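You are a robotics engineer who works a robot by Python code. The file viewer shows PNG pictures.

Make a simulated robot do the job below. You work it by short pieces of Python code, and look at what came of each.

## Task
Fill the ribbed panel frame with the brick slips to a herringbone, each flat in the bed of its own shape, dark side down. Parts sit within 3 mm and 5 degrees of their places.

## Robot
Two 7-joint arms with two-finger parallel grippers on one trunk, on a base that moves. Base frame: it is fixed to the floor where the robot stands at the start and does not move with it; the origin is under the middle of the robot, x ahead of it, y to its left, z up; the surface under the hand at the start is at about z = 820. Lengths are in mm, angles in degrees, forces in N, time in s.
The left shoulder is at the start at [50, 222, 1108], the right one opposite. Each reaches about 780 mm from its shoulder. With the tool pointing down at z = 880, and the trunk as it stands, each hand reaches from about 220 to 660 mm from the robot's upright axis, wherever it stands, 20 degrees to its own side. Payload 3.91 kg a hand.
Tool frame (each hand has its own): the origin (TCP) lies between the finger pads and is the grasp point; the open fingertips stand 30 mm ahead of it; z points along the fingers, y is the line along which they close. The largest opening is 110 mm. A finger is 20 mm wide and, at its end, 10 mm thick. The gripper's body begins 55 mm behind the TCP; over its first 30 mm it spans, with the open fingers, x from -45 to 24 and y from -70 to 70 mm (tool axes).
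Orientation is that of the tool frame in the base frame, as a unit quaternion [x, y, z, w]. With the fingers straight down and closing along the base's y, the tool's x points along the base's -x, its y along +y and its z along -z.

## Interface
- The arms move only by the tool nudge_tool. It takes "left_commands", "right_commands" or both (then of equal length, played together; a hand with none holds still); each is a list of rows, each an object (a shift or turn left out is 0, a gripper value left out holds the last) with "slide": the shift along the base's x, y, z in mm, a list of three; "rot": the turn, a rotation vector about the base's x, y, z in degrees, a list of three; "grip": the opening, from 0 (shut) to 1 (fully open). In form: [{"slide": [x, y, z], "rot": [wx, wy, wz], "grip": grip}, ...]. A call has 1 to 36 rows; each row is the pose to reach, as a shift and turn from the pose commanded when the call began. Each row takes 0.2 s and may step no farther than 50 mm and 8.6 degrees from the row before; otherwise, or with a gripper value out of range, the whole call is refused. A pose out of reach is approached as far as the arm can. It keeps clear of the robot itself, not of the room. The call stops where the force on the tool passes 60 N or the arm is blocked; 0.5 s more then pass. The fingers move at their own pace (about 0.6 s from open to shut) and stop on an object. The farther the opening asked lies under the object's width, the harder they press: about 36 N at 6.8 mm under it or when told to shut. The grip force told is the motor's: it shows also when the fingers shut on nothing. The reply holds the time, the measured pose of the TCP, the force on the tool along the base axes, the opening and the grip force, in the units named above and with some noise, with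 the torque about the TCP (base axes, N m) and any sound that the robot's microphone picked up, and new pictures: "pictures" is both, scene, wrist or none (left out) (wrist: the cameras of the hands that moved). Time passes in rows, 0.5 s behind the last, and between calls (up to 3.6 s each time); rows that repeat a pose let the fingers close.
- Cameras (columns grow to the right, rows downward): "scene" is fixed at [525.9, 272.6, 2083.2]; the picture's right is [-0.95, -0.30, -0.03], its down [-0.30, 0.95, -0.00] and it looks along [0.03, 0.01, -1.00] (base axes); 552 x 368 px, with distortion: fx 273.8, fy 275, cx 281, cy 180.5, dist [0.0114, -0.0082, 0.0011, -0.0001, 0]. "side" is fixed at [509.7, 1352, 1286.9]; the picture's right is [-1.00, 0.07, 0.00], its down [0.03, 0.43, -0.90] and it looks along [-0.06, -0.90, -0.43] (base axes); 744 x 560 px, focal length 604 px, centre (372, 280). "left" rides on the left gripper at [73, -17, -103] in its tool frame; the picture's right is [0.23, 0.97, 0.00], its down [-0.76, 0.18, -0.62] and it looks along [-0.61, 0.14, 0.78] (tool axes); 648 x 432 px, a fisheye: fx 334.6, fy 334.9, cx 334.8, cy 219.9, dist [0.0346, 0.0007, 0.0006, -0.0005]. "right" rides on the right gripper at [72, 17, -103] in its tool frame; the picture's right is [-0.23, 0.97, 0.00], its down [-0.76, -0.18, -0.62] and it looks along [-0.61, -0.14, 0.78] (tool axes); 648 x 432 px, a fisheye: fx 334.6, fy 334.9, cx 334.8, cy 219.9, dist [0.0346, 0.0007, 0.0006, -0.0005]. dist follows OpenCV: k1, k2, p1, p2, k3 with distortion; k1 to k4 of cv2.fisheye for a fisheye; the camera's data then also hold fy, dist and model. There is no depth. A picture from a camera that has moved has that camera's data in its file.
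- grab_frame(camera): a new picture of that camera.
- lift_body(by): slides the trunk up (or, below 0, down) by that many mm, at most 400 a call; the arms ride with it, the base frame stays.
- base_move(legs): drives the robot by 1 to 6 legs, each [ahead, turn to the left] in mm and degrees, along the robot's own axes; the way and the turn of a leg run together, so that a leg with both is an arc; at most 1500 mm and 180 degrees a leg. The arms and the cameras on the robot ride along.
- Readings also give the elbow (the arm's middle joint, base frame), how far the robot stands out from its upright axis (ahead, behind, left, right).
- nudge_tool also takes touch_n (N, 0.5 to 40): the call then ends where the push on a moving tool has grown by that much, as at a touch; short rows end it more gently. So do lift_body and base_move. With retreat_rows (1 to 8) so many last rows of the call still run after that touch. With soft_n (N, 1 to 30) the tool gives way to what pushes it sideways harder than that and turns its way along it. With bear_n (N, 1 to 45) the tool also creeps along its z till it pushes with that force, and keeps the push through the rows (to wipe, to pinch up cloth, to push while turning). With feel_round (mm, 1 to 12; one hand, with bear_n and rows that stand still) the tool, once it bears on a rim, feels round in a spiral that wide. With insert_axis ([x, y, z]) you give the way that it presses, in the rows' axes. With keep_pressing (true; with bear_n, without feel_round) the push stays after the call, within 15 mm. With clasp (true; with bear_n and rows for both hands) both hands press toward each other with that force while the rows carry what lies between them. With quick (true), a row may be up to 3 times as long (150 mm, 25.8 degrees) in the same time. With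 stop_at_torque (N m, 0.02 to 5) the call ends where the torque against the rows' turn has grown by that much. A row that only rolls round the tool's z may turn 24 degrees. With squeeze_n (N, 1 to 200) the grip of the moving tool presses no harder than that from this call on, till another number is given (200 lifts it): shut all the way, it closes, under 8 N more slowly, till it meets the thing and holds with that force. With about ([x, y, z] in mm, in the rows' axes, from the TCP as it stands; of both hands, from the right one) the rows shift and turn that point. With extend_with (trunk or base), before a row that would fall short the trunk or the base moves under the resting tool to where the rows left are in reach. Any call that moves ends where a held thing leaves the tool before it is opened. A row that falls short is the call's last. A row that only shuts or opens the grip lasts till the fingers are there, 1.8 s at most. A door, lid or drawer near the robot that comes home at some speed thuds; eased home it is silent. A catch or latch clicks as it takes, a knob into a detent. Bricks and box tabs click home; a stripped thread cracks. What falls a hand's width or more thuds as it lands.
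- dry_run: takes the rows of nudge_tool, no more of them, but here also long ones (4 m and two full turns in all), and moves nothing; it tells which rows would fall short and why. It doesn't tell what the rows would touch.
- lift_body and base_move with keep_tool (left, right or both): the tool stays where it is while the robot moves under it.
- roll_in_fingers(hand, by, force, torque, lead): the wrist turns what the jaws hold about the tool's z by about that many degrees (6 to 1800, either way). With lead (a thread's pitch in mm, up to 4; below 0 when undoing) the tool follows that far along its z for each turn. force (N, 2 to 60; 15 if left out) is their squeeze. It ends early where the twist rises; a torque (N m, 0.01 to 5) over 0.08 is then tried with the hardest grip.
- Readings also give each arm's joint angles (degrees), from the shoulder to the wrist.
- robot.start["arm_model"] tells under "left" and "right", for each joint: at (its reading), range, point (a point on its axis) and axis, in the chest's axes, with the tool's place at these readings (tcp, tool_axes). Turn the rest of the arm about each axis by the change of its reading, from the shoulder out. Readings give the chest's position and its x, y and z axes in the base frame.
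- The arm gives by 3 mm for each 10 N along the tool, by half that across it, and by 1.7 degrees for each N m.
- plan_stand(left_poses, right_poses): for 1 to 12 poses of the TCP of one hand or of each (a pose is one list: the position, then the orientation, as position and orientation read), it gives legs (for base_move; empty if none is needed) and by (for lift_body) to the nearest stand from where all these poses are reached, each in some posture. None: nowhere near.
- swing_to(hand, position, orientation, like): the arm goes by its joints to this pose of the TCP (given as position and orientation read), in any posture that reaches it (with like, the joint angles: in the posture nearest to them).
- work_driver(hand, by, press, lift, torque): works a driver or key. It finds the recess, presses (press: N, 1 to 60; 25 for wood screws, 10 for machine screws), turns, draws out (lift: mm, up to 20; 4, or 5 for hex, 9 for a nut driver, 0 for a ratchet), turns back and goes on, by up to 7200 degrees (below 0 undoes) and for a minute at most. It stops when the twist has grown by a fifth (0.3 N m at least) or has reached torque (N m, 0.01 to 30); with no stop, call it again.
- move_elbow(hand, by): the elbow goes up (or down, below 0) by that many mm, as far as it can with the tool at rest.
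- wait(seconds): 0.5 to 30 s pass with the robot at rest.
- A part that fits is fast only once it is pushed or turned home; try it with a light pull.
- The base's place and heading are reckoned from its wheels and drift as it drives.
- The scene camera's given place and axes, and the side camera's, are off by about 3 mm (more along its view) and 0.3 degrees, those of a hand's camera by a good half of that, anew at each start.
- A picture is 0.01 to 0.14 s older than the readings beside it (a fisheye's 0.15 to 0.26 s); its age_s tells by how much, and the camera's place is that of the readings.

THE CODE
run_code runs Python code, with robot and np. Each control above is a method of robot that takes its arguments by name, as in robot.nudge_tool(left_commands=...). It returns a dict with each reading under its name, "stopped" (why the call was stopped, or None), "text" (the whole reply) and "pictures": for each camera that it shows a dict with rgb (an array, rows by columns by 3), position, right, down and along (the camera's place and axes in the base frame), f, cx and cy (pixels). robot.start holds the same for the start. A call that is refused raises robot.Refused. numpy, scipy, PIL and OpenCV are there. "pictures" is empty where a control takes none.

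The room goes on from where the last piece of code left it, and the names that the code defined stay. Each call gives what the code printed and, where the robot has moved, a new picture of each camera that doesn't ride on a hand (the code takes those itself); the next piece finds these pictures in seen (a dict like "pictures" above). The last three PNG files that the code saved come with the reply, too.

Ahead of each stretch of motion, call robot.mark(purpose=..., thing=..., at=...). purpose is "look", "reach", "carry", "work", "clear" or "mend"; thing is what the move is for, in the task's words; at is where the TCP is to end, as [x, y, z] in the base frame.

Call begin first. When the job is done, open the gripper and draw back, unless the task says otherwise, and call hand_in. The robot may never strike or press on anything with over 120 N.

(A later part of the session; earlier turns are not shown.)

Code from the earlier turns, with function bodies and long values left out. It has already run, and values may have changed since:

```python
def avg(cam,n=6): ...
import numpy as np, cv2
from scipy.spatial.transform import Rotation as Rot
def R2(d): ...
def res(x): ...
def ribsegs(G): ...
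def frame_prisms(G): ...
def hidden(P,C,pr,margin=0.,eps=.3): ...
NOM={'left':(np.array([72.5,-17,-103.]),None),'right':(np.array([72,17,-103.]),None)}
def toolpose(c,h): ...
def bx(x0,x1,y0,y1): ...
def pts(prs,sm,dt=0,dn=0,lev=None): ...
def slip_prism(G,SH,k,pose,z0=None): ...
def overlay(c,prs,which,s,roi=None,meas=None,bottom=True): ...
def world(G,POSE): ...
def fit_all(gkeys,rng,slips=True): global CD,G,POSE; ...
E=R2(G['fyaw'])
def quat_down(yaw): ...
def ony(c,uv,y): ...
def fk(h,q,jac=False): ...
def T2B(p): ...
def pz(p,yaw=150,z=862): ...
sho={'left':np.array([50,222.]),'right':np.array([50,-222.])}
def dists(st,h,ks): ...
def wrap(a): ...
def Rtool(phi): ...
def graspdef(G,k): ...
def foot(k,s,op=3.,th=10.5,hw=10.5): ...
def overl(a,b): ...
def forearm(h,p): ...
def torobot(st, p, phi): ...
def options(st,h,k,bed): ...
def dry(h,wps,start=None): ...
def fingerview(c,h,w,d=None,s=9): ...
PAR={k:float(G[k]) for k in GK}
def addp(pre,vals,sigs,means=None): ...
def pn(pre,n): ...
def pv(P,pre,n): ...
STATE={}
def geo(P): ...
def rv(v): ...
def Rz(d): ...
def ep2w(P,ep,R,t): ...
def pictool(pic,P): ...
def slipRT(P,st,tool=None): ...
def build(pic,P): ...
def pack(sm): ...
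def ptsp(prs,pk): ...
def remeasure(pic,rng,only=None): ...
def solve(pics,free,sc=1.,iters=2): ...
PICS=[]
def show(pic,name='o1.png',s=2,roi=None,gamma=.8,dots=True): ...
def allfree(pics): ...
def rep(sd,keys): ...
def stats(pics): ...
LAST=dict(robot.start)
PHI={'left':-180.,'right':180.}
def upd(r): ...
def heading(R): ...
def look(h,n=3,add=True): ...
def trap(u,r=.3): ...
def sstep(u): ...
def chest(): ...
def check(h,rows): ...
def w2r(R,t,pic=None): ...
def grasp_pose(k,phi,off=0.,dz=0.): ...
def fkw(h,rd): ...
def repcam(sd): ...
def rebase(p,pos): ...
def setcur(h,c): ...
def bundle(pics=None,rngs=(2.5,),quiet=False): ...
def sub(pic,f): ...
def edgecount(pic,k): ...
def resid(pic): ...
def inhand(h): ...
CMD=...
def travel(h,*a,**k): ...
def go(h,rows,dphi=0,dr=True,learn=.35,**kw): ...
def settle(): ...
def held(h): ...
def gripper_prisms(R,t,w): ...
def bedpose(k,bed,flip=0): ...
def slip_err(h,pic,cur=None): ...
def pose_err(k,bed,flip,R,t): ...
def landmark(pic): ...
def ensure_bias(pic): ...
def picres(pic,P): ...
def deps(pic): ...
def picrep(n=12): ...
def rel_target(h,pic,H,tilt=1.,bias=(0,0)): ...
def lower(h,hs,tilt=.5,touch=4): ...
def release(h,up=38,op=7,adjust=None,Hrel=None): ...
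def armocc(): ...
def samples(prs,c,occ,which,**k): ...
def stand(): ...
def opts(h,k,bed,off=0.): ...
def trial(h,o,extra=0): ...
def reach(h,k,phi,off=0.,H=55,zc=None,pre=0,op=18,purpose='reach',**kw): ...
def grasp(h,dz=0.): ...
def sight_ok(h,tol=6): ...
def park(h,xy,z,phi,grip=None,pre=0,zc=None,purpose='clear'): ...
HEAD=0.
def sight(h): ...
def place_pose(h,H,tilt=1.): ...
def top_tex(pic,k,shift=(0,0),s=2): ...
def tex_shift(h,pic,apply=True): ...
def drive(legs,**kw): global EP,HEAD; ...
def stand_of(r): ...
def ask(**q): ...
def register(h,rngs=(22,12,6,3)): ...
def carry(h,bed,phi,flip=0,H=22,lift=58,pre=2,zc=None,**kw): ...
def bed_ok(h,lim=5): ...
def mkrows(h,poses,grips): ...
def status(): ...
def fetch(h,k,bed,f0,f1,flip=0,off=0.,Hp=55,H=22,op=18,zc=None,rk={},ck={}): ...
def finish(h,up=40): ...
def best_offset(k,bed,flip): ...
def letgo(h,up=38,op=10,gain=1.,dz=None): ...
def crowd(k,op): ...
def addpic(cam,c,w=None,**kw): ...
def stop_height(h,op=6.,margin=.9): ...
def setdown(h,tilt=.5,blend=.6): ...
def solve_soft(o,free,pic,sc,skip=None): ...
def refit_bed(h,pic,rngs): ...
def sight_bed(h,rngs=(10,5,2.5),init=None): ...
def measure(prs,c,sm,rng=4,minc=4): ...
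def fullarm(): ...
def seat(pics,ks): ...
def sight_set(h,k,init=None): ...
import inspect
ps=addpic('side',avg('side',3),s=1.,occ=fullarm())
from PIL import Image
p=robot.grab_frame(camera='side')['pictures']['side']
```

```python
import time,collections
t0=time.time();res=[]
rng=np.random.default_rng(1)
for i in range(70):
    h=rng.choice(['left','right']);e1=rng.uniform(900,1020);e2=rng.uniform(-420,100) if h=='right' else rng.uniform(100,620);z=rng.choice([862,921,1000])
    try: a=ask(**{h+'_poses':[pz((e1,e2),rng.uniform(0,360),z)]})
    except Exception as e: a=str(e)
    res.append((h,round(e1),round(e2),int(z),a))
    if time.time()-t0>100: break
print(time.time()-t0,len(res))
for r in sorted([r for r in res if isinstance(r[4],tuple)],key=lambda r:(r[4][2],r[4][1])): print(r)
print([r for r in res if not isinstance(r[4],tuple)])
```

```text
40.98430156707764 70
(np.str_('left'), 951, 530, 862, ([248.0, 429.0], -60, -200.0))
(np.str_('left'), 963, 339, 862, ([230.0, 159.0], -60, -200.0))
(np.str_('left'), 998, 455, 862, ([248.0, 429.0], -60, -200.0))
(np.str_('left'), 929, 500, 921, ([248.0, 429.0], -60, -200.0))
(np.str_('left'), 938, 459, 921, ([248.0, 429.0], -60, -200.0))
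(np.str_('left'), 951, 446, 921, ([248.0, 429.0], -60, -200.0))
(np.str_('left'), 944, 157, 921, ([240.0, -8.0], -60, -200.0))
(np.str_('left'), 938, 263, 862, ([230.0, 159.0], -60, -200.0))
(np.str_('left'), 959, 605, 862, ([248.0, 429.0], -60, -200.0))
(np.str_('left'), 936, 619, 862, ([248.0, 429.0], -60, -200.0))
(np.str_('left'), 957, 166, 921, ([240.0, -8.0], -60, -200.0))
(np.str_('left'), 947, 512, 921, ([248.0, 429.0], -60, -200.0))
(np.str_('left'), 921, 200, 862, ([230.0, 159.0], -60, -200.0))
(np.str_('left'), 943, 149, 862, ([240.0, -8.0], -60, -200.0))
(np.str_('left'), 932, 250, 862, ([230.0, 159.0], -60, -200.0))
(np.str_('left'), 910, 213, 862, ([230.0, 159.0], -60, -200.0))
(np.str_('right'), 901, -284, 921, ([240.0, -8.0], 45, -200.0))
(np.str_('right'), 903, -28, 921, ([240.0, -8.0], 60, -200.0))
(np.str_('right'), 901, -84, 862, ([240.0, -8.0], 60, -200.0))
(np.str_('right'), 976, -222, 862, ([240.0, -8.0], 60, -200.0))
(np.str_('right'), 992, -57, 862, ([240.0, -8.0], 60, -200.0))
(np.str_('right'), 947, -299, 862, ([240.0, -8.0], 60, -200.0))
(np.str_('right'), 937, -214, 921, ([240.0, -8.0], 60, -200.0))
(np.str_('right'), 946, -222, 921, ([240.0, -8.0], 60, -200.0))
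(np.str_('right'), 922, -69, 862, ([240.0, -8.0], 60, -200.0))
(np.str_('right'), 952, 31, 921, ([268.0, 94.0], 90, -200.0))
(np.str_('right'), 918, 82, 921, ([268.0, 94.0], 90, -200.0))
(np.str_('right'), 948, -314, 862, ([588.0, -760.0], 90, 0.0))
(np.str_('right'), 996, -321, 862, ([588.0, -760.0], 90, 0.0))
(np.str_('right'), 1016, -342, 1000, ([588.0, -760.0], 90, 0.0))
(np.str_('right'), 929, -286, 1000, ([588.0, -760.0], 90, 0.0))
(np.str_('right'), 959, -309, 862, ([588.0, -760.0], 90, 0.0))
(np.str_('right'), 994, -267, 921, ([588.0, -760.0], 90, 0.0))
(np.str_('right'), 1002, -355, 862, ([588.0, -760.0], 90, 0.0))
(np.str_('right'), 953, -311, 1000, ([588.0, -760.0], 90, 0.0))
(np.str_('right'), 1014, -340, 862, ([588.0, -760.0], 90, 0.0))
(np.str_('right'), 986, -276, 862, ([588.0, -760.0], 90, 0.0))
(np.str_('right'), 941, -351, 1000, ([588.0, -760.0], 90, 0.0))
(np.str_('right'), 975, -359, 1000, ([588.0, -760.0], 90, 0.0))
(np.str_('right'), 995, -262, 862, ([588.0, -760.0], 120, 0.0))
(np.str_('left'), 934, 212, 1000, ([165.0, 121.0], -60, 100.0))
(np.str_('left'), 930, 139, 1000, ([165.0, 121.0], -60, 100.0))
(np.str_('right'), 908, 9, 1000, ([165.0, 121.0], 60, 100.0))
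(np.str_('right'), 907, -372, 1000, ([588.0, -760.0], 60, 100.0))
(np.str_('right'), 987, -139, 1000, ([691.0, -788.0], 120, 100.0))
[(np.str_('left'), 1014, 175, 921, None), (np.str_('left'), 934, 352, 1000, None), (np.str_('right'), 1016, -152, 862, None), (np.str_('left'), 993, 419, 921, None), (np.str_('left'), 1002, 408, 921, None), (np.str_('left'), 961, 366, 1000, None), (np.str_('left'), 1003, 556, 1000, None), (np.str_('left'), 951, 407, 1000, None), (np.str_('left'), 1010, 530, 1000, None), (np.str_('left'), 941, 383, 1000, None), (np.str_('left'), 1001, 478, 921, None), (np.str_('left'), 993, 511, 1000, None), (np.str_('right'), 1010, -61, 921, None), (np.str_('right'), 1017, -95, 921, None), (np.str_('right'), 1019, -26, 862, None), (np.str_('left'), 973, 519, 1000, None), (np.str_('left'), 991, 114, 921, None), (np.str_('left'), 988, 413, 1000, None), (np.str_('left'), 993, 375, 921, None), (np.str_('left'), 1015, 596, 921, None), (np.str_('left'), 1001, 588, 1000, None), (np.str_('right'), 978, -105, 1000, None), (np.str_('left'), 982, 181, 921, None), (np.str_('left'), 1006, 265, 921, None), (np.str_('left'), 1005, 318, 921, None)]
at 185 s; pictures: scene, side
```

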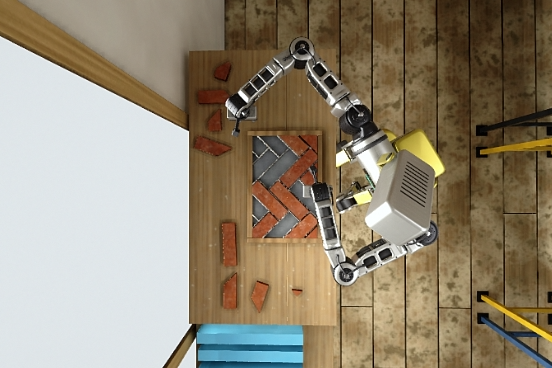

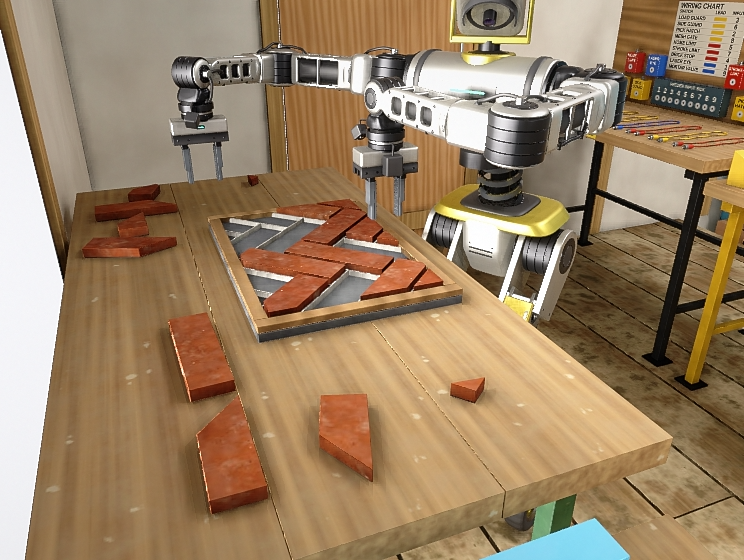

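```python
import cv2
sp_=robot.grab_frame(camera='side')['pictures']['side']
im=np.mean([robot.grab_frame(camera='side')['pictures']['side']['rgb'].astype(float) for _ in range(3)],0).astype(np.uint8)
def prj(p,X):
    d=np.atleast_2d(X)-np.array(p['position']);z=d@np.array(p['along'])
    return np.c_[p['cx']+p['f']*(d@np.array(p['right']))/z,p['cy']+p['f']*(d@np.array(p['down']))/z]
x0,y0,x1,y1=340,20,640,340;S=5
big=cv2.resize(im[y0:y1,x0:x1],None,fx=S,fy=S,interpolation=cv2.INTER_CUBIC)
cp,ca=chest()
def rb(x,y,z): return np.r_[cp+R2(ca)@np.array([x,y]),z]
def px(X): return tuple(((prj(sp_,X)[0]-[x0,y0]+.5)*S-.5).round().astype(int))
for z in range(700,1201,50):
    cv2.circle(big,px(rb(0,0,z)),4,(255,0,0),-1);cv2.putText(big,str(z),px(rb(0,0,z)),0,.6,(255,0,0),2)
for z in (1111,1061,1011):
    cv2.circle(big,px(rb(50,-222,z)),4,(0,0,255),-1);cv2.circle(big,px(rb(50,222,z)),4,(0,0,255),-1)
for dz in(0,-50,-100):
    cv2.circle(big,px(np.array(LAST['left_elbow'])+[0,0,dz]),4,(255,0,255),-1);cv2.circle(big,px(np.array(LAST['right_elbow'])+[0,0,dz]),4,(255,0,255),-1)
for z,c in((850,(0,255,0)),):
    P=[rb(a,b,z) for a,b in((90,135),(90,-135),(-90,-135),(-90,135))]
    for i in range(4): cv2.line(big,px(P[i]),px(P[(i+1)%4]),c,1)
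Image.fromarray(big).save('o1.png')
```

```text
at 185 s; pictures: o1.png
```

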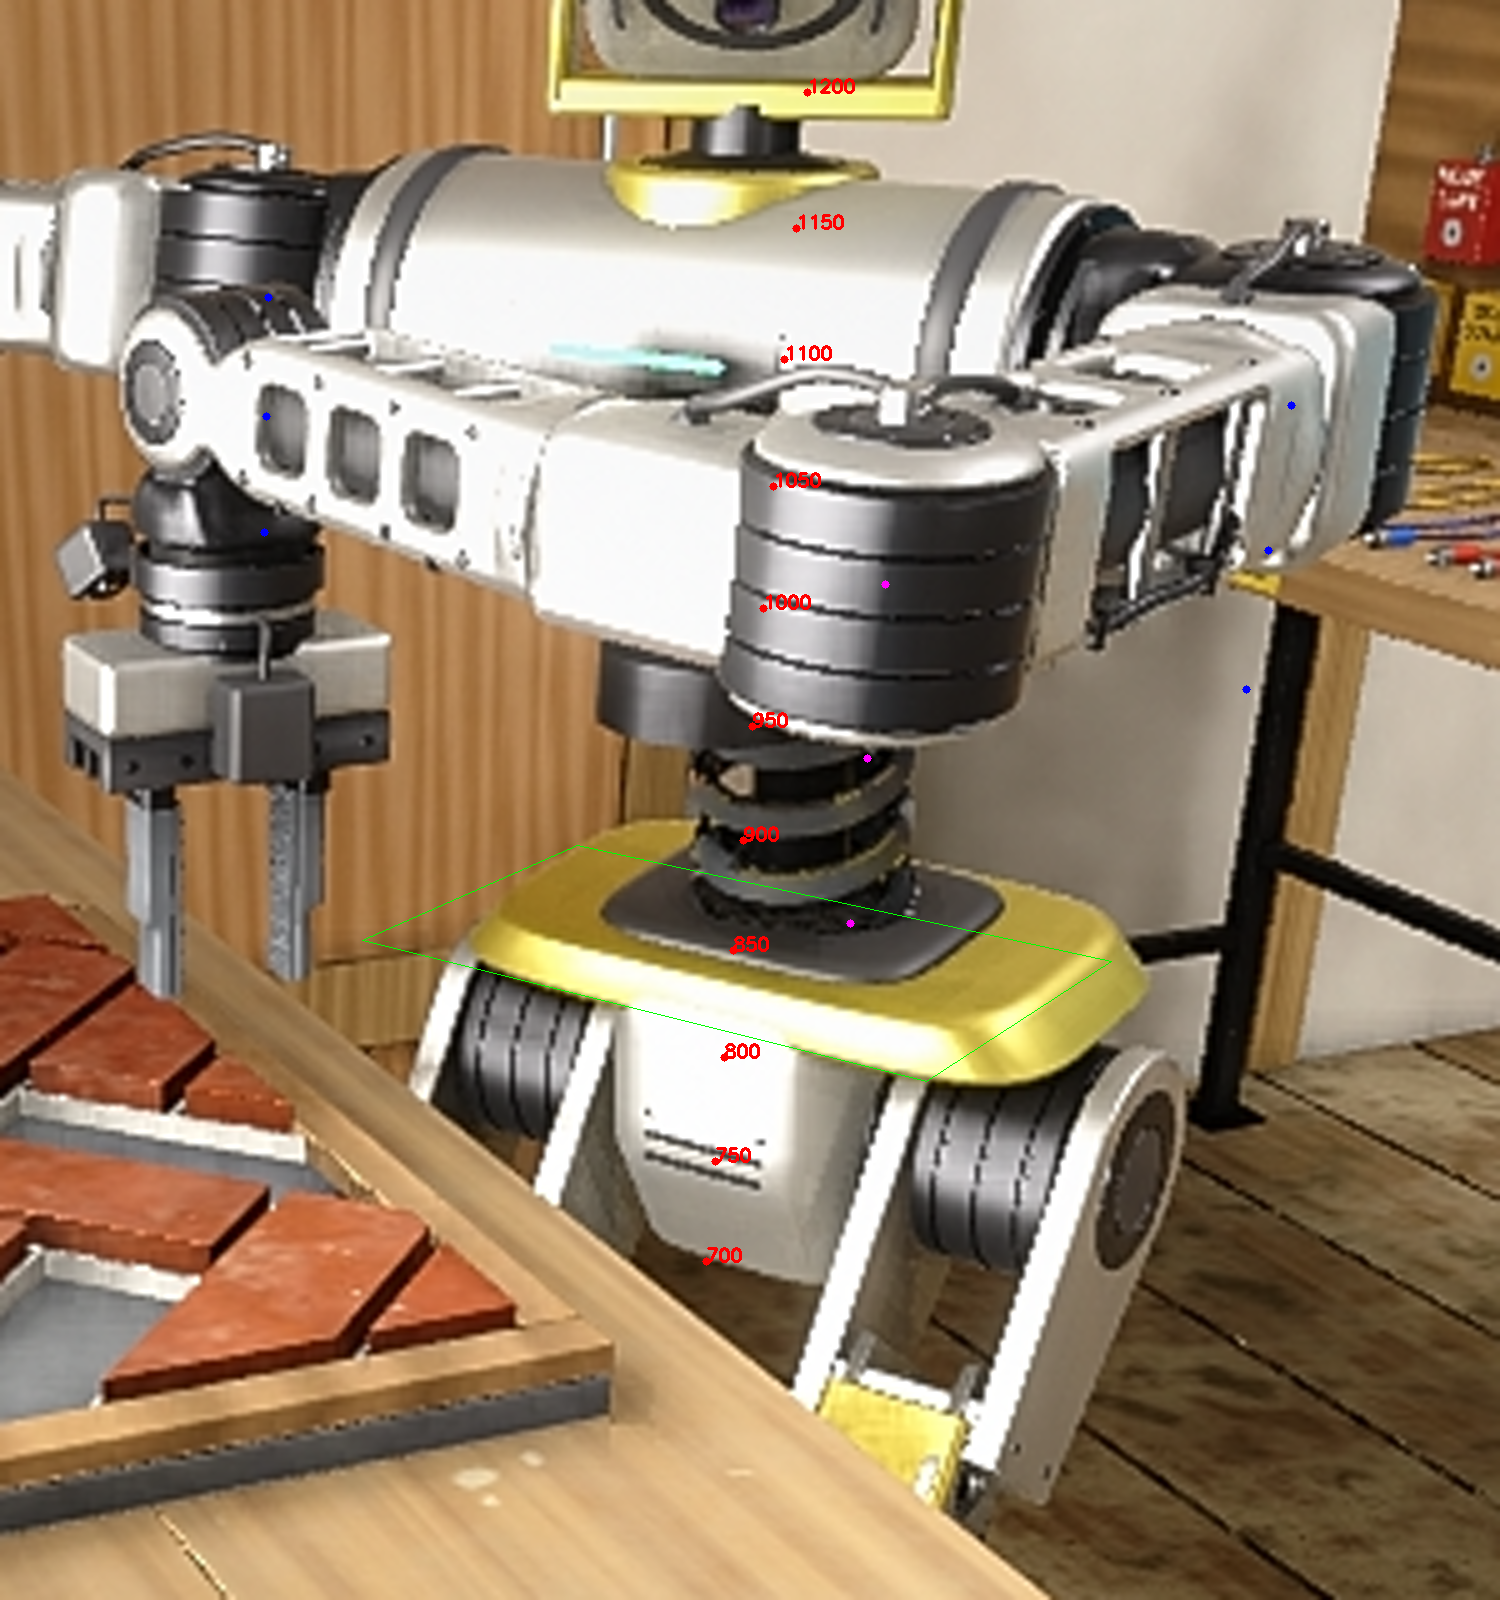

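```python
from scipy.optimize import least_squares
AM=robot.start['arm_model']
def fk(h,q):
    m=AM[h];R=np.eye(3);t=np.zeros(3);pts=[]
    for i in range(7):
        p=np.array(m['point'][i]);a=np.array(m['axis'][i]);a=a/np.linalg.norm(a)
        pts.append(R@p+t)
        Ri=Rot.from_rotvec(a*np.radians(q[i]-m['at'][i])).as_matrix();t=t+R@(p-Ri@p);R=R@Ri
    return R@np.array(m['tool_axes']).T,R@np.array(m['tcp'])+t,pts
def ik(h,p,phi,q0,ez=None):
    """p, phi in the chest's axes; ez: elbow height over the shoulder"""
    Rt=Rtool(phi);ez=(p[2]+190)/2 if ez is None else ez
    def f(q):
        R,t,pts=fk(h,q);return np.r_[t-p,300*Rot.from_matrix(R@Rt.T).as_rotvec(),.05*(pts[3][2]-ez),1e-3*(q-q0)]
    r=least_squares(f,q0);R,t,pts=fk(h,r.x);q=r.x.copy();q[6]=wrap(q[6]);return q,np.linalg.norm(t-p),pts[3]
for h in('left','right'):
    R,t,pts=fk(h,LAST[h+'_joint angles']);cp,ca=chest();print(h,(np.r_[cp,1111.6]+Rz(ca)@t).round(1),LAST[h+'_position'],(np.r_[cp,1111.6]+Rz(ca)@pts[3]).round(1),LAST[h+'_elbow'])
Q0={'left':np.array([87.7,60,-87.1,100,-90.9,93.3,-13.1]),'right':np.array([99.5,60,-96,98,-88.4,93.4,-46.7])}
def study(h,k,bed,b,th,by=-150,off=0.,zp=911,zb=900):
    g=geo(PAR)[0];sp=T2B(b);sa=th+PAR['fyaw'];v=pv(PAR,STATE[k][1],3);gp,al,w,_=graspdef(g,STATE[k][2]);gp=gp+off*R2(al)[:,0]
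    for flip in((0,1) if k in('A0','B0') else (0,)):
        xy,yaw=bedpose(k,bed,flip);p0=R2(v[2])@gp+v[:2];p1=R2(yaw)@gp+xy;o=[]
        for p,f,z in((p0,v[2]+al,zp),(p1,yaw+al,zb)):
            pr=np.r_[R2(-sa)@(p-sp),z-1111.6-by];q,e,el=ik(h,pr,f-sa,Q0[h]);o.append('at %s d%d j2 %d j4 %d j6 %d j7 %d/%d%s'%(pr[:2].round().astype(int),np.linalg.norm(pr[:2]-sho[h]),q[1],q[3],q[5],q[6],wrap(q[6]+180),' MISS %.0f'%e if e>1 else ''))
        print('  %-4s'%k,flip,' -> '.join(o))
for b,th in(((271,40),38),((262,20),30),((262,91),39)):
    print(b,th)
    for k in('A-1','D-2','B1','B-2','A-2'): study('right',k,k,b,th)
for b,th in(((240,200),-22),((250,170),-20)):
    print(b,th)
    for k,bed in(('A0','A0'),('C0','C0'),('D0','D-1'),('C-2','C-2')): study('left',k,bed,b,th)
```

```text
left [412.3 277.5 927.4] [412.8, 276.5, 926.7] [ 250.5  516.4 1100.7] [249.6, 514.8, 1099.3]
right [779.1  77.  944.3] [780.5, 77.6, 945.0] [ 622.2 -164.3 1117.3] [623.3, -166.5, 1116.2]
(271, 40) 38
  A-1  0 at [ 471 -491] d499 j2 61 j4 63 j6 103 j7 58/-121 -> at [ 331 -280] d286 j2 70 j4 123 j6 101 j7 -133/46
  D-2  0 at [ 221 -726] d531 j2 104 j4 48 j6 103 j7 -79/100 -> at [ 299 -351] d280 j2 100 j4 124 j6 101 j7 -58/121
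  B1   0 at [ 315 -660] d511 j2 103 j4 58 j6 103 j7 -170/9 -> at [268 -45] d280 j2 23 j4 124 j6 101 j7 8/-171
  B-2  0 at [ 391 -563] d481 j2 74 j4 70 j6 103 j7 -63/116 -> at [ 475 -126] d435 j2 30 j4 86 j6 102 j7 -38/141
  A-2  0 at [ -11 -572] d354 j2 154 j4 106 j6 102 j7 -95/84 -> at [ 341 -324] d308 j2 74 j4 118 j6 101 j7 -8/171
(262, 20) 30
  A-1  0 at [ 553 -407] d535 j2 42 j4 46 j6 103 j7 54/-125 -> at [ 384 -218] d334 j2 54 j4 112 j6 101 j7 -134/45
  D-2  0 at [ 337 -675] d536 j2 74 j4 46 j6 103 j7 -74/105 -> at [ 363 -293] d320 j2 68 j4 115 j6 101 j7 -56/123
  B1   0 at [ 422 -597] d527 j2 67 j4 50 j6 103 j7 -169/10 -> at [290   5] d330 j2 13 j4 113 j6 101 j7 -1/178
  B-2  0 at [ 483 -490] d509 j2 59 j4 59 j6 103 j7 -63/116 -> at [505 -46] d488 j2 13 j4 69 j6 102 j7 -47/132
  A-2  0 at [  87 -555] d334 j2 141 j4 111 j6 102 j7 -84/95 -> at [ 401 -260] d352 j2 58 j4 108 j6 101 j7 -9/170
(262, 91) 39
  A-1  0 at [ 437 -544] d503 j2 67 j4 62 j6 103 j7 51/-128 -> at [ 301 -331] d273 j2 78 j4 125 j6 101 j7 -142/37
  D-2  0 at [ 183 -775] d568 j2 104 j4 16 j6 104 j7 -100/79 -> at [ 268 -401] d281 j2 73 j4 124 j6 101 j7 -69/110
  B1   0 at [ 279 -710] d539 j2 103 j4 44 j6 103 j7 176/-3 -> at [242 -95] d230 j2 33 j4 134 j6 101 j7 9/-170
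  B-2  0 at [ 355 -615] d497 j2 76 j4 64 j6 103 j7 -72/107 -> at [ 447 -179] d399 j2 41 j4 96 j6 101 j7 -39/140
  A-2  0 at [ -46 -617] d406 j2 151 j4 93 j6 103 j7 -105/74 -> at [ 310 -375] d301 j2 101 j4 119 j6 101 j7 -17/162
(240, 200) -22
  A0   0 at [502 404] d487 j2 54 j4 68 j6 103 j7 -51/128 -> at [422   1] d432 j2 12 j4 87 j6 102 j7 -36/143
  A0   1 at [502 404] d487 j2 54 j4 68 j6 103 j7 -51/128 -> at [422   1] d432 j2 12 j4 87 j6 102 j7 143/-36
  C0   0 at [416 609] d532 j2 67 j4 48 j6 103 j7 90/-89 -> at [304 239] d254 j2 66 j4 129 j6 101 j7 -47/132
  D0   0 at [293 563] d418 j2 106 j4 90 j6 103 j7 -93/86 -> at [477 -96] d532 j2 -11 j4 49 j6 102 j7 -140/39
  C-2  0 at [137 491] d282 j2 135 j4 122 j6 102 j7 9/-170 -> at [433 261] d384 j2 54 j4 100 j6 101 j7 159/-20
(250, 170) -20
  A0   0 at [496 411] d484 j2 55 j4 69 j6 103 j7 -53/126 -> at [402  11] d410 j2 15 j4 93 j6 102 j7 -34/145
  A0   1 at [496 411] d484 j2 55 j4 69 j6 103 j7 -53/126 -> at [402  11] d410 j2 15 j4 93 j6 102 j7 145/-34
  C0   0 at [418 619] d541 j2 65 j4 43 j6 103 j7 85/-94 -> at [292 253] d244 j2 70 j4 131 j6 101 j7 -51/128
  D0   0 at [292 577] d429 j2 74 j4 87 j6 103 j7 -98/81 -> at [454 -88] d509 j2 -6 j4 60 j6 102 j7 -135/44
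  C-2  0 at [134 511] d301 j2 135 j4 119 j6 102 j7 3/-176 -> at [422 271] d375 j2 57 j4 102 j6 101 j7 156/-23
at 185 s; pictures: none, as the robot has not moved
```

```python
g,SH,fp=geo(PAR)
bedpoly={}
for k in STATE:
    kk={'D0':'D-1','D-1':'D0'}.get(k,k);xy,yaw=bedpose(k,kk,0);bedpoly[kk]=SH[STATE[k][2]]@R2(yaw).T+xy
for k,bed in(('A-1','A-1'),('D-2','D-2'),('A-2','A-2'),('B1','B1'),('B-2','B-2'),('C-2','C-2'),('A0','A0'),('C0','C0'),('D0','D-1')):
    gp,al,w,o=graspdef(g,STATE[k][2]);xy,yaw=bedpose(k,bed,0);c=R2(yaw)@gp+xy;out=[]
    for s in(1,-1):
        y=sorted([s*w/2,s*(w/2+16)]);ft=bx(-11.5,11.5,*y)@R2(yaw+al).T+c
        out.append([b for b,p in bedpoly.items() if b!=bed and overl(ft,p)])
    print(k,bed,'w',round(w,1),'off',round(o,1),out)
for b,th in(((272,0),32),((265,-25),36),((265,-10),34)):
    print(b,th)
    for k in('A-1','D-2','B1','B-2','A-2'): study('right',k,k,b,th)
print('here');study('right','A-2','A-2',(201,56),30,by=0);study('right','B-2','B-2',(201,56),30,by=0)
```

```text
A-1 A-1 w 56.6 off 0.0 [['A-2'], ['A0']]
D-2 D-2 w 56.6 off 5.1 [['D-1'], ['A-2']]
A-2 A-2 w 23.6 off 0.0 [['A-1', 'D-2'], []]
B1 B1 w 56.6 off 0.0 [['B2'], ['B0']]
B-2 B-2 w 56.6 off 7.2 [['B-1'], ['C-2']]
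C-2 C-2 w 23.6 off 0.0 [['B-2', 'C-1'], []]
A0 A0 w 56.6 off 0.0 [['A-1'], ['A1']]
C0 C0 w 56.6 off 0.0 [['C-1', 'B-1'], ['C1']]
D0 D-1 w 56.6 off 0.0 [['D0'], ['A-1']]
(272, 0) 32
  A-1  0 at [ 540 -404] d522 j2 45 j4 53 j6 103 j7 59/-120 -> at [ 379 -209] d328 j2 53 j4 113 j6 101 j7 -130/49
  D-2  0 at [ 316 -664] d515 j2 103 j4 56 j6 103 j7 -68/111 -> at [ 354 -283] d310 j2 67 j4 118 j6 101 j7 -51/128
  B1   0 at [ 403 -589] d509 j2 71 j4 59 j6 103 j7 -163/16 -> at [292  18] d340 j2 10 j4 111 j6 101 j7 0/-179
  B-2  0 at [ 468 -484] d493 j2 62 j4 66 j6 103 j7 -58/121 -> at [506 -41] d490 j2 12 j4 68 j6 102 j7 -45/134
  A-2  0 at [  70 -535] d313 j2 146 j4 116 j6 102 j7 -83/96 -> at [ 393 -252] d344 j2 58 j4 110 j6 101 j7 -4/175
(265, -25) 36
  A-1  0 at [ 531 -425] d522 j2 48 j4 53 j6 103 j7 61/-118 -> at [ 383 -219] d333 j2 54 j4 112 j6 101 j7 -128/51
  D-2  0 at [ 289 -669] d506 j2 103 j4 60 j6 103 j7 -65/114 -> at [ 354 -291] d311 j2 68 j4 117 j6 101 j7 -49/130
  B1   0 at [ 381 -599] d502 j2 73 j4 62 j6 103 j7 -160/19 -> at [313  13] d352 j2 12 j4 108 j6 101 j7 0/179
  B-2  0 at [ 453 -500] d489 j2 65 j4 67 j6 103 j7 -56/123 -> at [522 -60] d498 j2 13 j4 65 j6 102 j7 -46/133
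  A-2  0 at [  52 -523] d300 j2 150 j4 119 j6 102 j7 -80/99 -> at [ 395 -263] d347 j2 59 j4 109 j6 101 j7 -2/177
(265, -10) 34
  A-1  0 at [ 537 -419] d525 j2 46 j4 52 j6 103 j7 59/-120 -> at [ 382 -218] d332 j2 54 j4 113 j6 101 j7 -130/49
  D-2  0 at [ 304 -670] d515 j2 76 j4 57 j6 103 j7 -67/112 -> at [ 356 -291] d313 j2 68 j4 117 j6 101 j7 -51/128
  B1   0 at [ 394 -598] d509 j2 72 j4 59 j6 103 j7 -162/17 -> at [304  12] d345 j2 12 j4 110 j6 101 j7 0/179
  B-2  0 at [ 462 -496] d494 j2 63 j4 65 j6 103 j7 -58/121 -> at [515 -54] d494 j2 13 j4 66 j6 102 j7 -46/133
  A-2  0 at [  62 -533] d311 j2 147 j4 116 j6 102 j7 -81/98 -> at [ 396 -261] d348 j2 59 j4 109 j6 101 j7 -4/175
here
  A-2  0 at [ 122 -617] d400 j2 129 j4 101 j6 89 j7 -88/91 -> at [ 435 -322] d398 j2 64 j4 102 j6 88 j7 -22/157
  B-2  0 at [ 518 -552] d572 j2 51 j4 33 j6 88 j7 -81/98 -> at [ 540 -107] d503 j2 20 j4 69 j6 87 j7 -56/123
at 185 s; pictures: none, as the robot has not moved
```

```python
v=pv(PAR,STATE['A0'][1],3);gp,al,w,_=graspdef(g,STATE['A0'][2]);sa=-22+PAR['fyaw']
for a in(0,180): 
    f=wrap(v[2]+al+a-sa);print(f,ik('left',np.array([440,400,945-961.6]),f,Q0['left'])[0].round())
print('now',PHI['left']-HEAD)
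f=min([wrap(v[2]+al+a-sa) for a in(0,180)],key=lambda f:abs(f-(PHI['left']-HEAD)))
park('left',(440,400),945,f,grip=w+18,pre=1,zc=947)
robot.mark(purpose='reach',thing='brick slip',at=[round(float(x),1) for x in CMD['right'][1]])
r=robot.lift_body(by=-150,keep_tool='both');upd(r);print(r['text'])
for h in('left','right'): print(h,(np.array(LAST[h+'_position'])-CMD[h][1]).round(1))
```

```text
-65.5678550693923 [ 127.   63. -108.   84.  -75.  107.  -45.]
114.4321449306077 [ 127.   63. -108.   84.  -75.  107.  135.]
now -120.31008041264326
  [left 17 rows] t=188.6 stop=None pos=[175.2, 708.7, 941.2] F=[-0.8, 0.9, -0.3] M=[-0.01, -0.02, 0.0] w=74.4 gf=0.1 q=[87, 71, -82, 94, -91, 95, -42] chestz=1109.9 {"left joints allow a turn about the tool's z of": [130.0, -210.0], 'stops so far': 1}
  reading - aim [-2.13  0.86 -3.8   0.19 -0.26  0.05]
time: 191.4
left_position: [176.3, 709.4, 943.5]
left_orientation: [0.988, -0.156, 0.001, -0.002]
left_contact_force: [0.1, -0.1, -0.1]
left_moment: [0.02, 0.03, 0.02]
left_gripper_width: 74.4
left_finger_force: 0.1
left_joint angles: [107.3, 63.8, -80.7, 84.0, -84.6, 115.1, -43.4]
left_elbow: [-51.3, 581.2, 1008.7]
right_position: [780.4, 77.1, 945.8]
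right_orientation: [0.591, 0.807, 0.0, -0.002]
right_contact_force: [0.3, 0.1, 1.0]
right_moment: [-0.02, 0.0, -0.01]
right_gripper_width: 48.4
right_finger_force: 0.1
right_joint angles: [126.6, 76.5, -100.7, 87.9, -81.8, 115.2, -47.4]
right_elbow: [634.1, -136.7, 1012.6]
trunk travel left (down, up): [-202.0, 280.0]
robot x, y, heading: [176.2, 115.3, 47.7]
stands out: [510.0, 293.0, 540.0, 561.0]
chest position: [175.6, 113.5, 960.3]
chest axes: [[0.6747, 0.7381, 0.0], [-0.7381, 0.6747, 0.0], [0.0, 0.0, 1.0]]
stops so far: 1
left [-0.3  1.3 -0.2]
right [0.1 0.4 0.9]
at 191 s; pictures: scene, side
```

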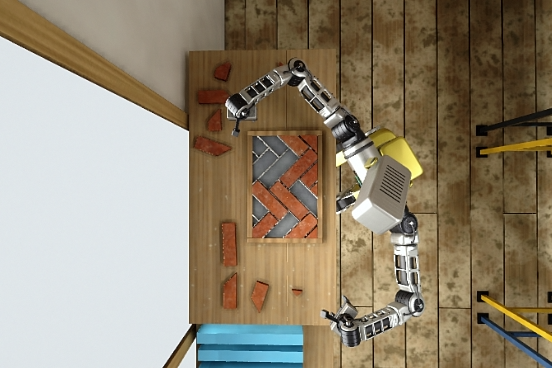

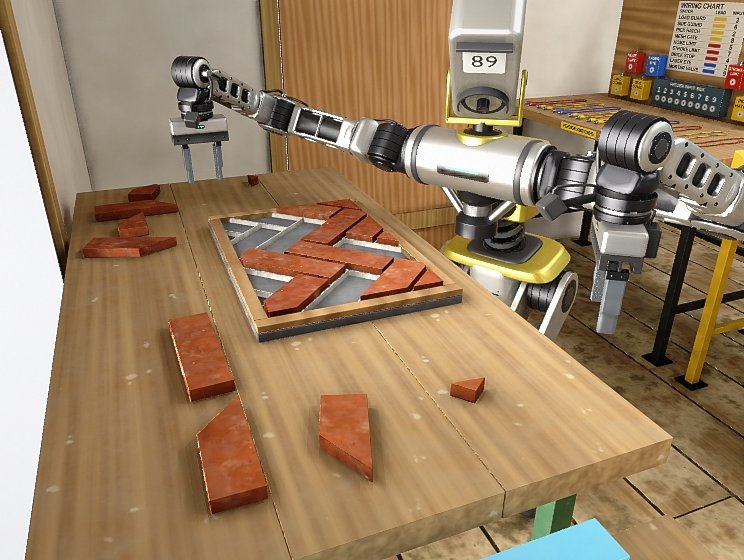

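```python
im=np.mean([robot.grab_frame(camera='side')['pictures']['side']['rgb'].astype(float) for _ in range(3)],0).astype(np.uint8)
x0,y0,x1,y1=380,100,620,340;S=6
big=cv2.resize(im[y0:y1,x0:x1],None,fx=S,fy=S,interpolation=cv2.INTER_CUBIC)
cpw,caw=stand()
def rb(x,y,z): return np.r_[cpw+R2(caw)@np.array([x,y]),z]
for z in range(650,1001,50):
    cv2.circle(big,px(rb(0,0,z)),4,(255,0,0),-1);cv2.putText(big,str(z),px(rb(0,0,z)),0,.6,(255,0,0),2)
for z,c,rr in((810,(0,255,0),70),(810,(0,255,255),107)):
    P=[rb(rr*np.cos(a),rr*np.sin(a),z) for a in np.radians(np.arange(0,360,10))]
    for i in range(36): cv2.line(big,px(P[i]),px(P[(i+1)%36]),c,1)
Image.fromarray(big).save('o1.png')
print(cpw@E,caw-PAR['fyaw'])
for P in([(943,-57),(888,-400),(926,-281)],[(943,-57),(888,-400),(926,-281),(514,169)],[(960,-100)],[(950,-300)],[(930,-57),(726,224)],[(1000,-100)],[(926,-281),(726,224)]):
    print(P,ask(right_poses=[pz(p,150,862) for p in P]))
for P in([(851,605)],[(851,605),(614,303)],[(851,605),(650,-65)],[(950,300)],[(900,400),(650,-65)]):
    print(P,ask(left_poses=[pz(p,150,862) for p in P]))
```

```text
[200.57546727  54.22355816] 30.133758887053265
[(943, -57), (888, -400), (926, -281)] ([186.0, -213.0], 90, 100.0)
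[(943, -57), (888, -400), (926, -281), (514, 169)] ([186.0, -213.0], 90, 100.0)
[(960, -100)] None
[(950, -300)] ([588.0, -760.0], 90, 0.0)
[(930, -57), (726, 224)] ([175.0, -46.0], 90, 100.0)
[(1000, -100)] None
[(926, -281), (726, 224)] ([186.0, -213.0], 90, 100.0)
[(851, 605)] ([183.0, 391.0], -30, 100.0)
[(851, 605), (614, 303)] ([183.0, 391.0], -30, 100.0)
[(851, 605), (650, -65)] ([155.0, 289.0], -60, 100.0)
[(950, 300)] None
[(900, 400), (650, -65)] ([155.0, 289.0], -60, 100.0)
at 191 s; pictures: scene, side, o1.png
```

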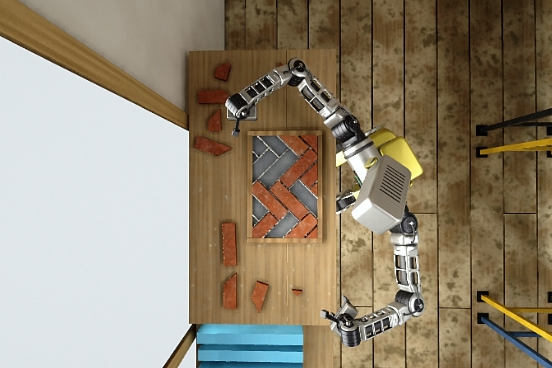

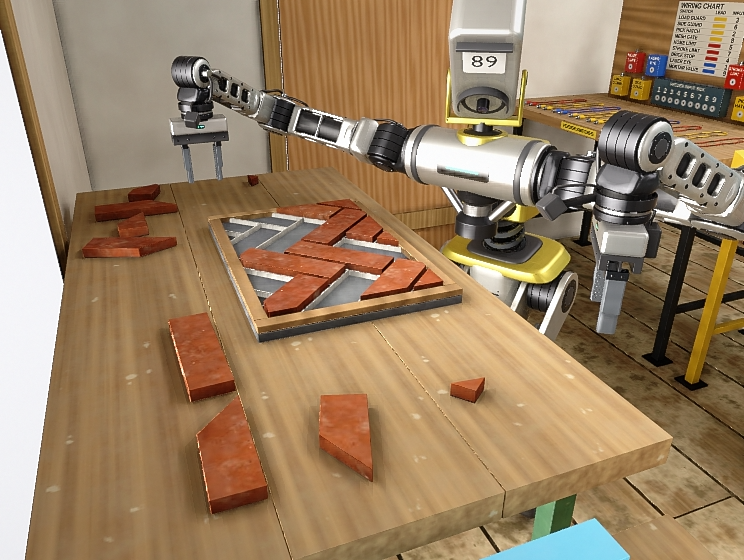

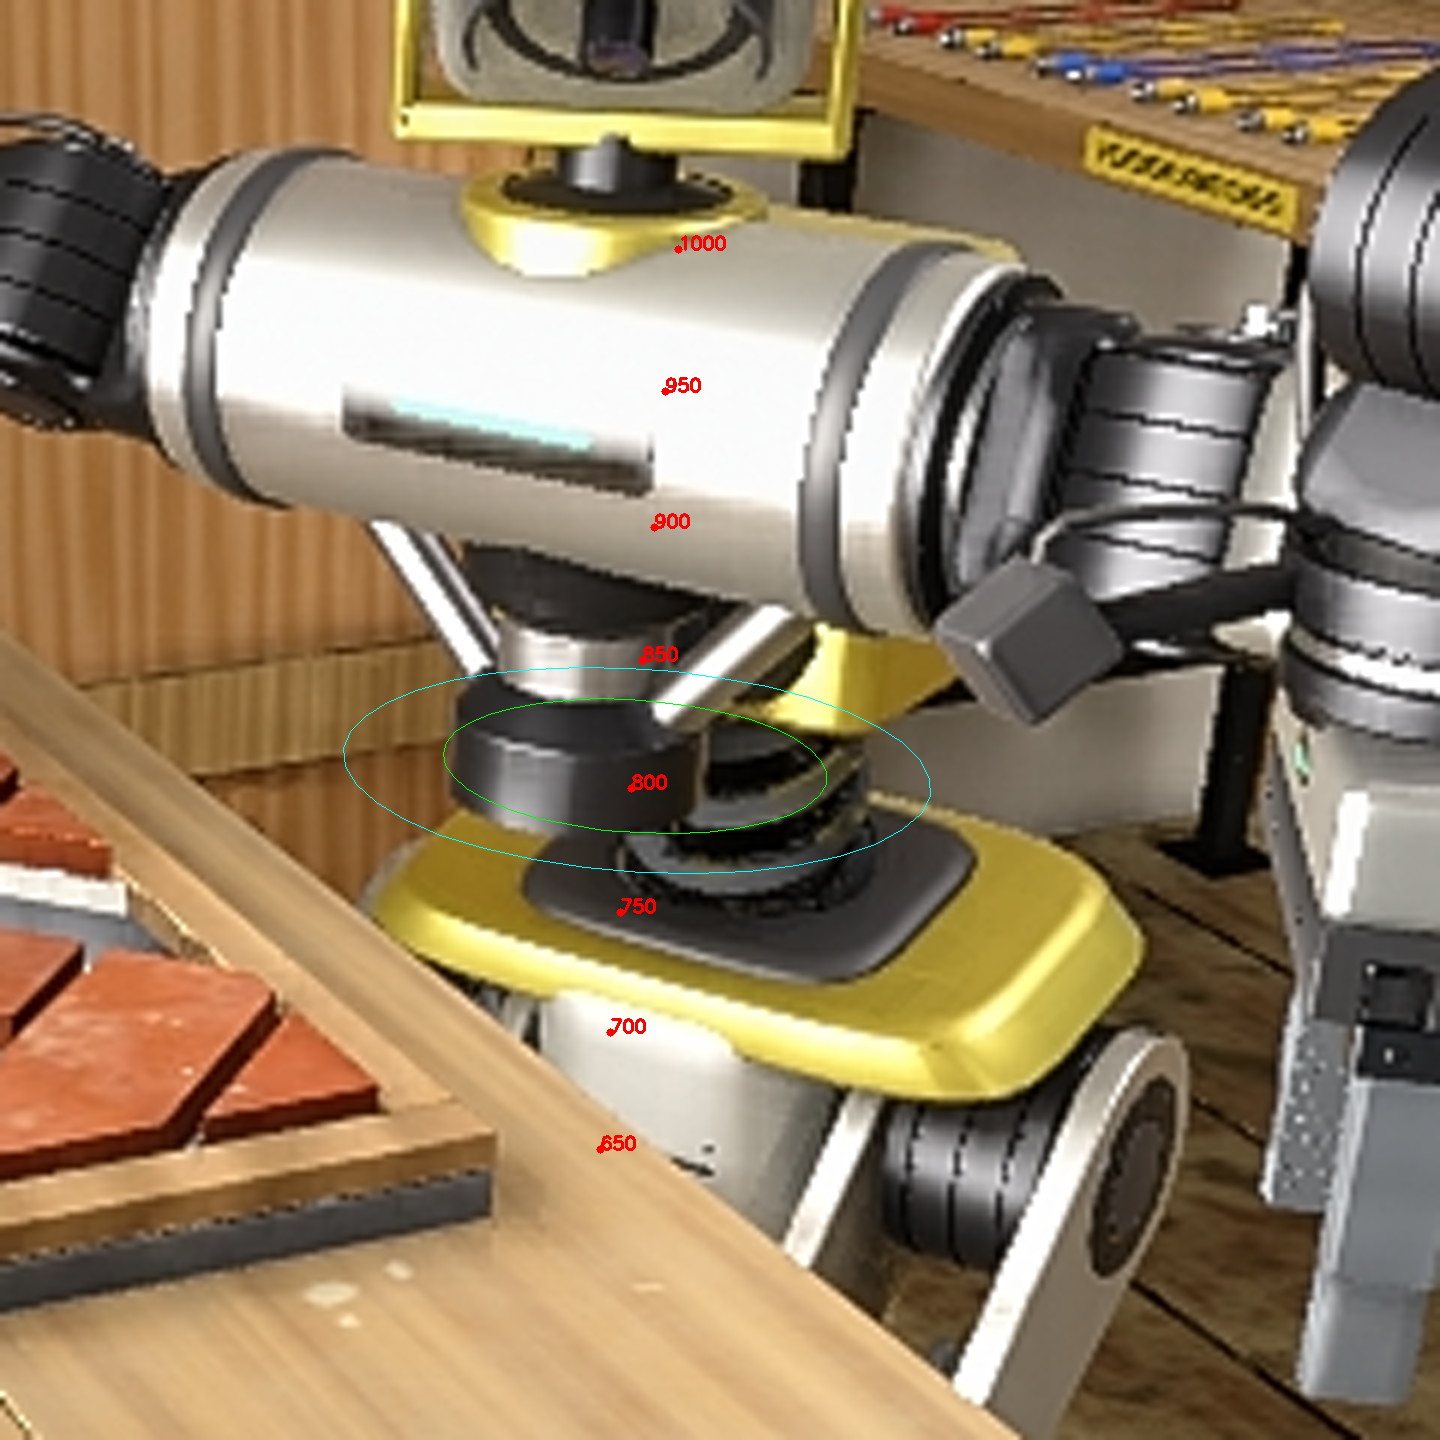

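```python
for i,c in enumerate(('left','right')):
    p=robot.grab_frame(camera=c)['pictures'][c];Image.fromarray(p['rgb']).resize((1296,864),Image.LANCZOS).save('o%d.png'%(i+1))
res_old=res;res=[];t0=time.time()
for i in range(130):
    h=str(rng.choice(['left','right']));e1=rng.uniform(800,960);e2=rng.uniform(-420,150) if h=='right' else rng.uniform(50,620);z=rng.choice([760,800,862])
    try: a=ask(**{h+'_poses':[pz((e1,e2),rng.uniform(0,360),z)]})
    except Exception as e: a=str(e)
    res.append((h,round(e1),round(e2),int(z),a))
    if time.time()-t0>90: break
S_=collections.Counter((r[4][2]-150,r[4][1],tuple(r[4][0])) for r in res if isinstance(r[4],tuple))
for k in sorted(S_): print(k,S_[k])
print(sum(r[4] is None for r in res),len(res))
```

```text
(-250.0, 90, (203.0, 56.0)) 6
(-150.0, -60, (145.0, 456.0)) 2
(-150.0, -60, (155.0, 289.0)) 1
(-150.0, -60, (165.0, 121.0)) 24
(-150.0, -30, (175.0, -46.0)) 1
(-150.0, -30, (183.0, 391.0)) 2
(-150.0, -30, (193.0, 224.0)) 7
(-150.0, 30, (186.0, -213.0)) 4
(-150.0, 30, (193.0, 224.0)) 1
(-150.0, 30, (203.0, 56.0)) 16
(-150.0, 45, (165.0, 121.0)) 2
(-150.0, 45, (175.0, -46.0)) 4
(-150.0, 60, (165.0, 121.0)) 4
(-150.0, 60, (588.0, -760.0)) 1
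(-150.0, 90, (186.0, -213.0)) 2
(-150.0, 90, (588.0, -760.0)) 4
(-150.0, 120, (588.0, -760.0)) 1
(-50.0, -60, (165.0, 121.0)) 10
(-50.0, -30, (183.0, 391.0)) 2
(-50.0, -30, (193.0, 224.0)) 3
(-50.0, 30, (186.0, -213.0)) 2
(-50.0, 30, (203.0, 56.0)) 3
(-50.0, 45, (165.0, 121.0)) 1
(-50.0, 45, (175.0, -46.0)) 4
(-50.0, 60, (165.0, 121.0)) 4
(-50.0, 60, (588.0, -760.0)) 1
(-50.0, 90, (175.0, -46.0)) 1
(-50.0, 90, (186.0, -213.0)) 2
(-50.0, 90, (193.0, 224.0)) 1
14 130
at 191 s; pictures: scene, side, o1.png, o2.png
```

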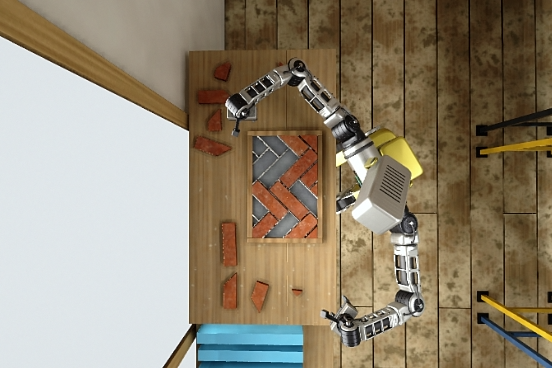

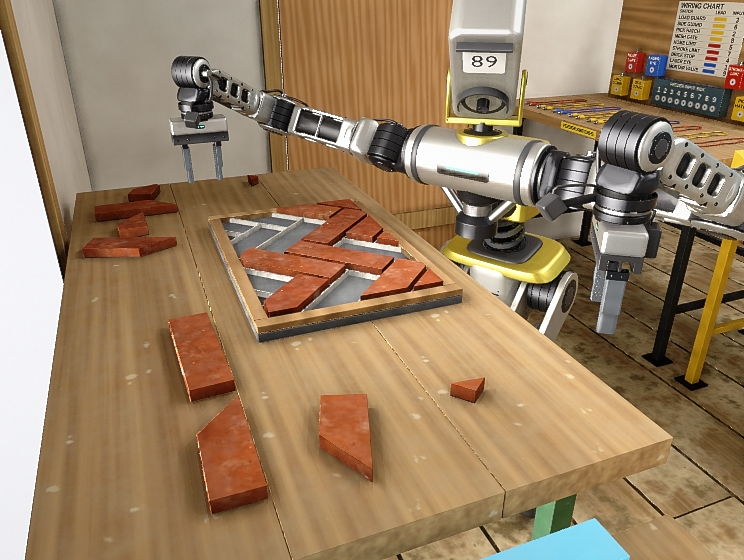

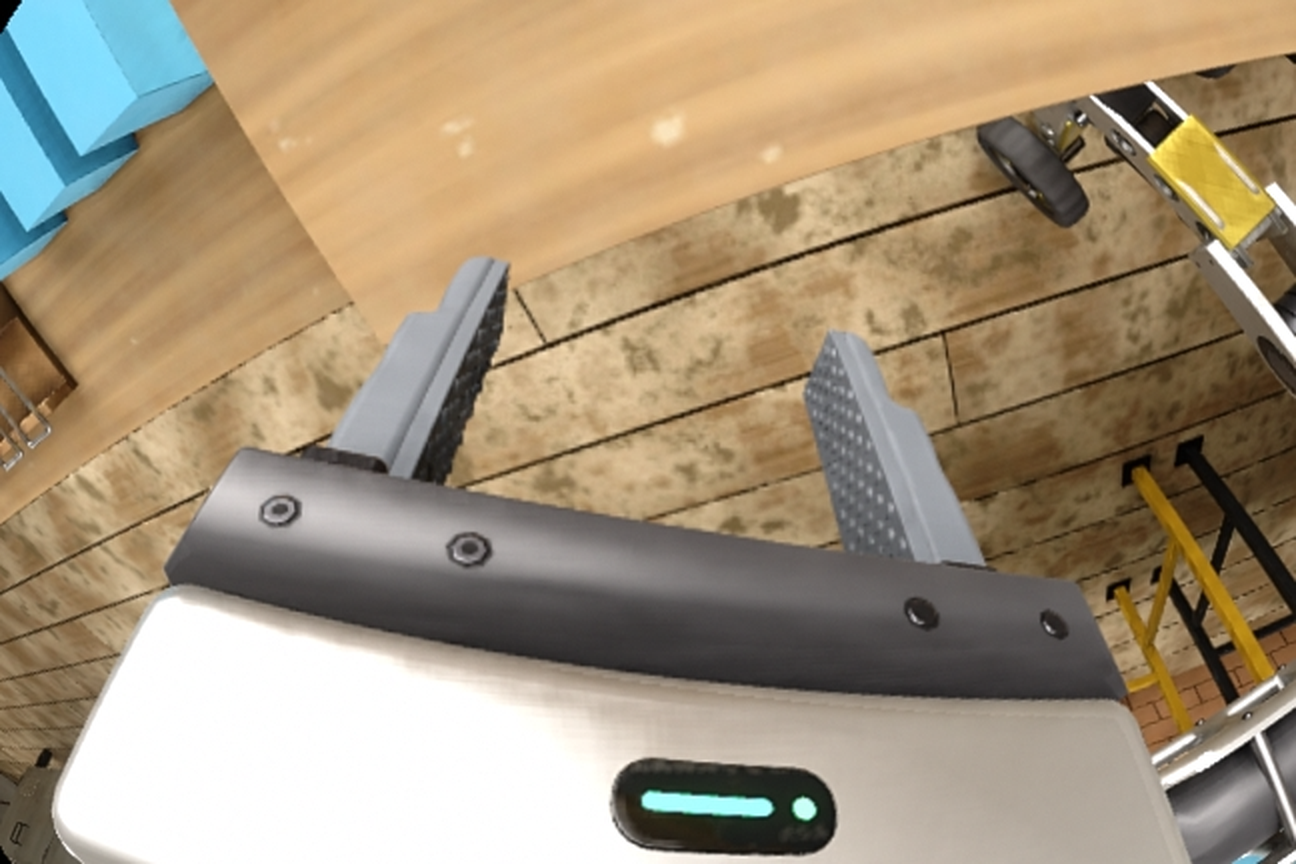

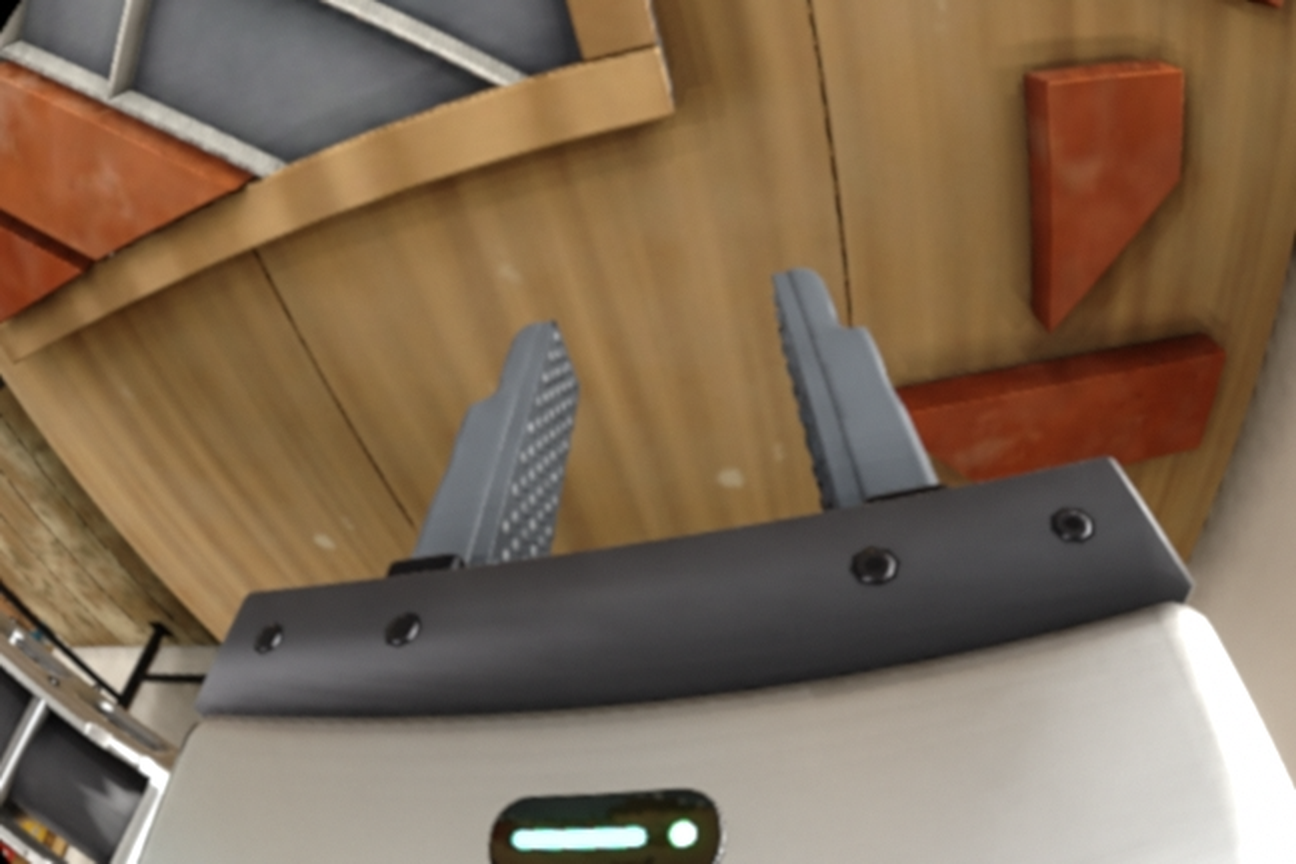

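```python
robot.mark(purpose='reach',thing='brick slip',at=[round(float(x),1) for x in CMD['right'][1]])
r=robot.lift_body(by=100,keep_tool='both');upd(r);print(r['text'])
for h in('left','right'):
    print(h,(np.array(LAST[h+'_position'])-CMD[h][1]).round(1));CMD[h]=(CMD[h][0],np.array(LAST[h+'_position'],float))
look('left',n=1,add=False);look('right',n=1,add=False)
o=opts('right','A-2','A-2')
for x in o: print(trial('right',x))
print(crowd('A-2',18))
```

```text
time: 193.5
left_position: [176.6, 707.7, 943.2]
left_orientation: [0.988, -0.156, 0.001, -0.002]
left_contact_force: [-0.1, 0.2, 0.0]
left_moment: [0.02, -0.02, -0.05]
left_gripper_width: 74.4
left_finger_force: 0.2
left_joint angles: [97.6, 69.5, -86.0, 92.3, -87.0, 100.7, -42.3]
left_elbow: [-71.5, 572.5, 1076.7]
right_position: [779.4, 75.7, 943.8]
right_orientation: [0.591, 0.807, -0.001, -0.002]
right_contact_force: [0.6, -0.5, -0.3]
right_moment: [0.01, 0.01, -0.03]
right_gripper_width: 48.4
right_finger_force: 0.0
right_joint angles: [119.9, 83.0, -108.8, 96.2, -85.0, 100.5, -46.9]
right_elbow: [625.0, -162.0, 1078.1]
trunk travel left (down, up): [-302.0, 180.0]
robot x, y, heading: [176.2, 115.3, 47.7]
stands out: [510.0, 293.0, 553.0, 570.0]
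chest position: [175.4, 113.5, 1059.0]
chest axes: [[0.6747, 0.7381, 0.0], [-0.7381, 0.6747, 0.0], [0.0, 0.0, 1.0]]
stops so far: 1
left [ 0.  -0.4 -0.5]
right [-0.9 -1.  -1.1]
right A-2 -> A-2 dist [400, 398] robot frame [array([ 122., -616.]), array([ 436., -322.])] now 108
    flip 0 phi 108 -> 108  roll 98 -> 32  total 1
    flip 0 phi -72 -> -72  roll -82 -> -148  total 180
(19, 'every row is in reach')
(19, 'every row is in reach')
(30, [])
at 194 s; pictures: scene, side
```

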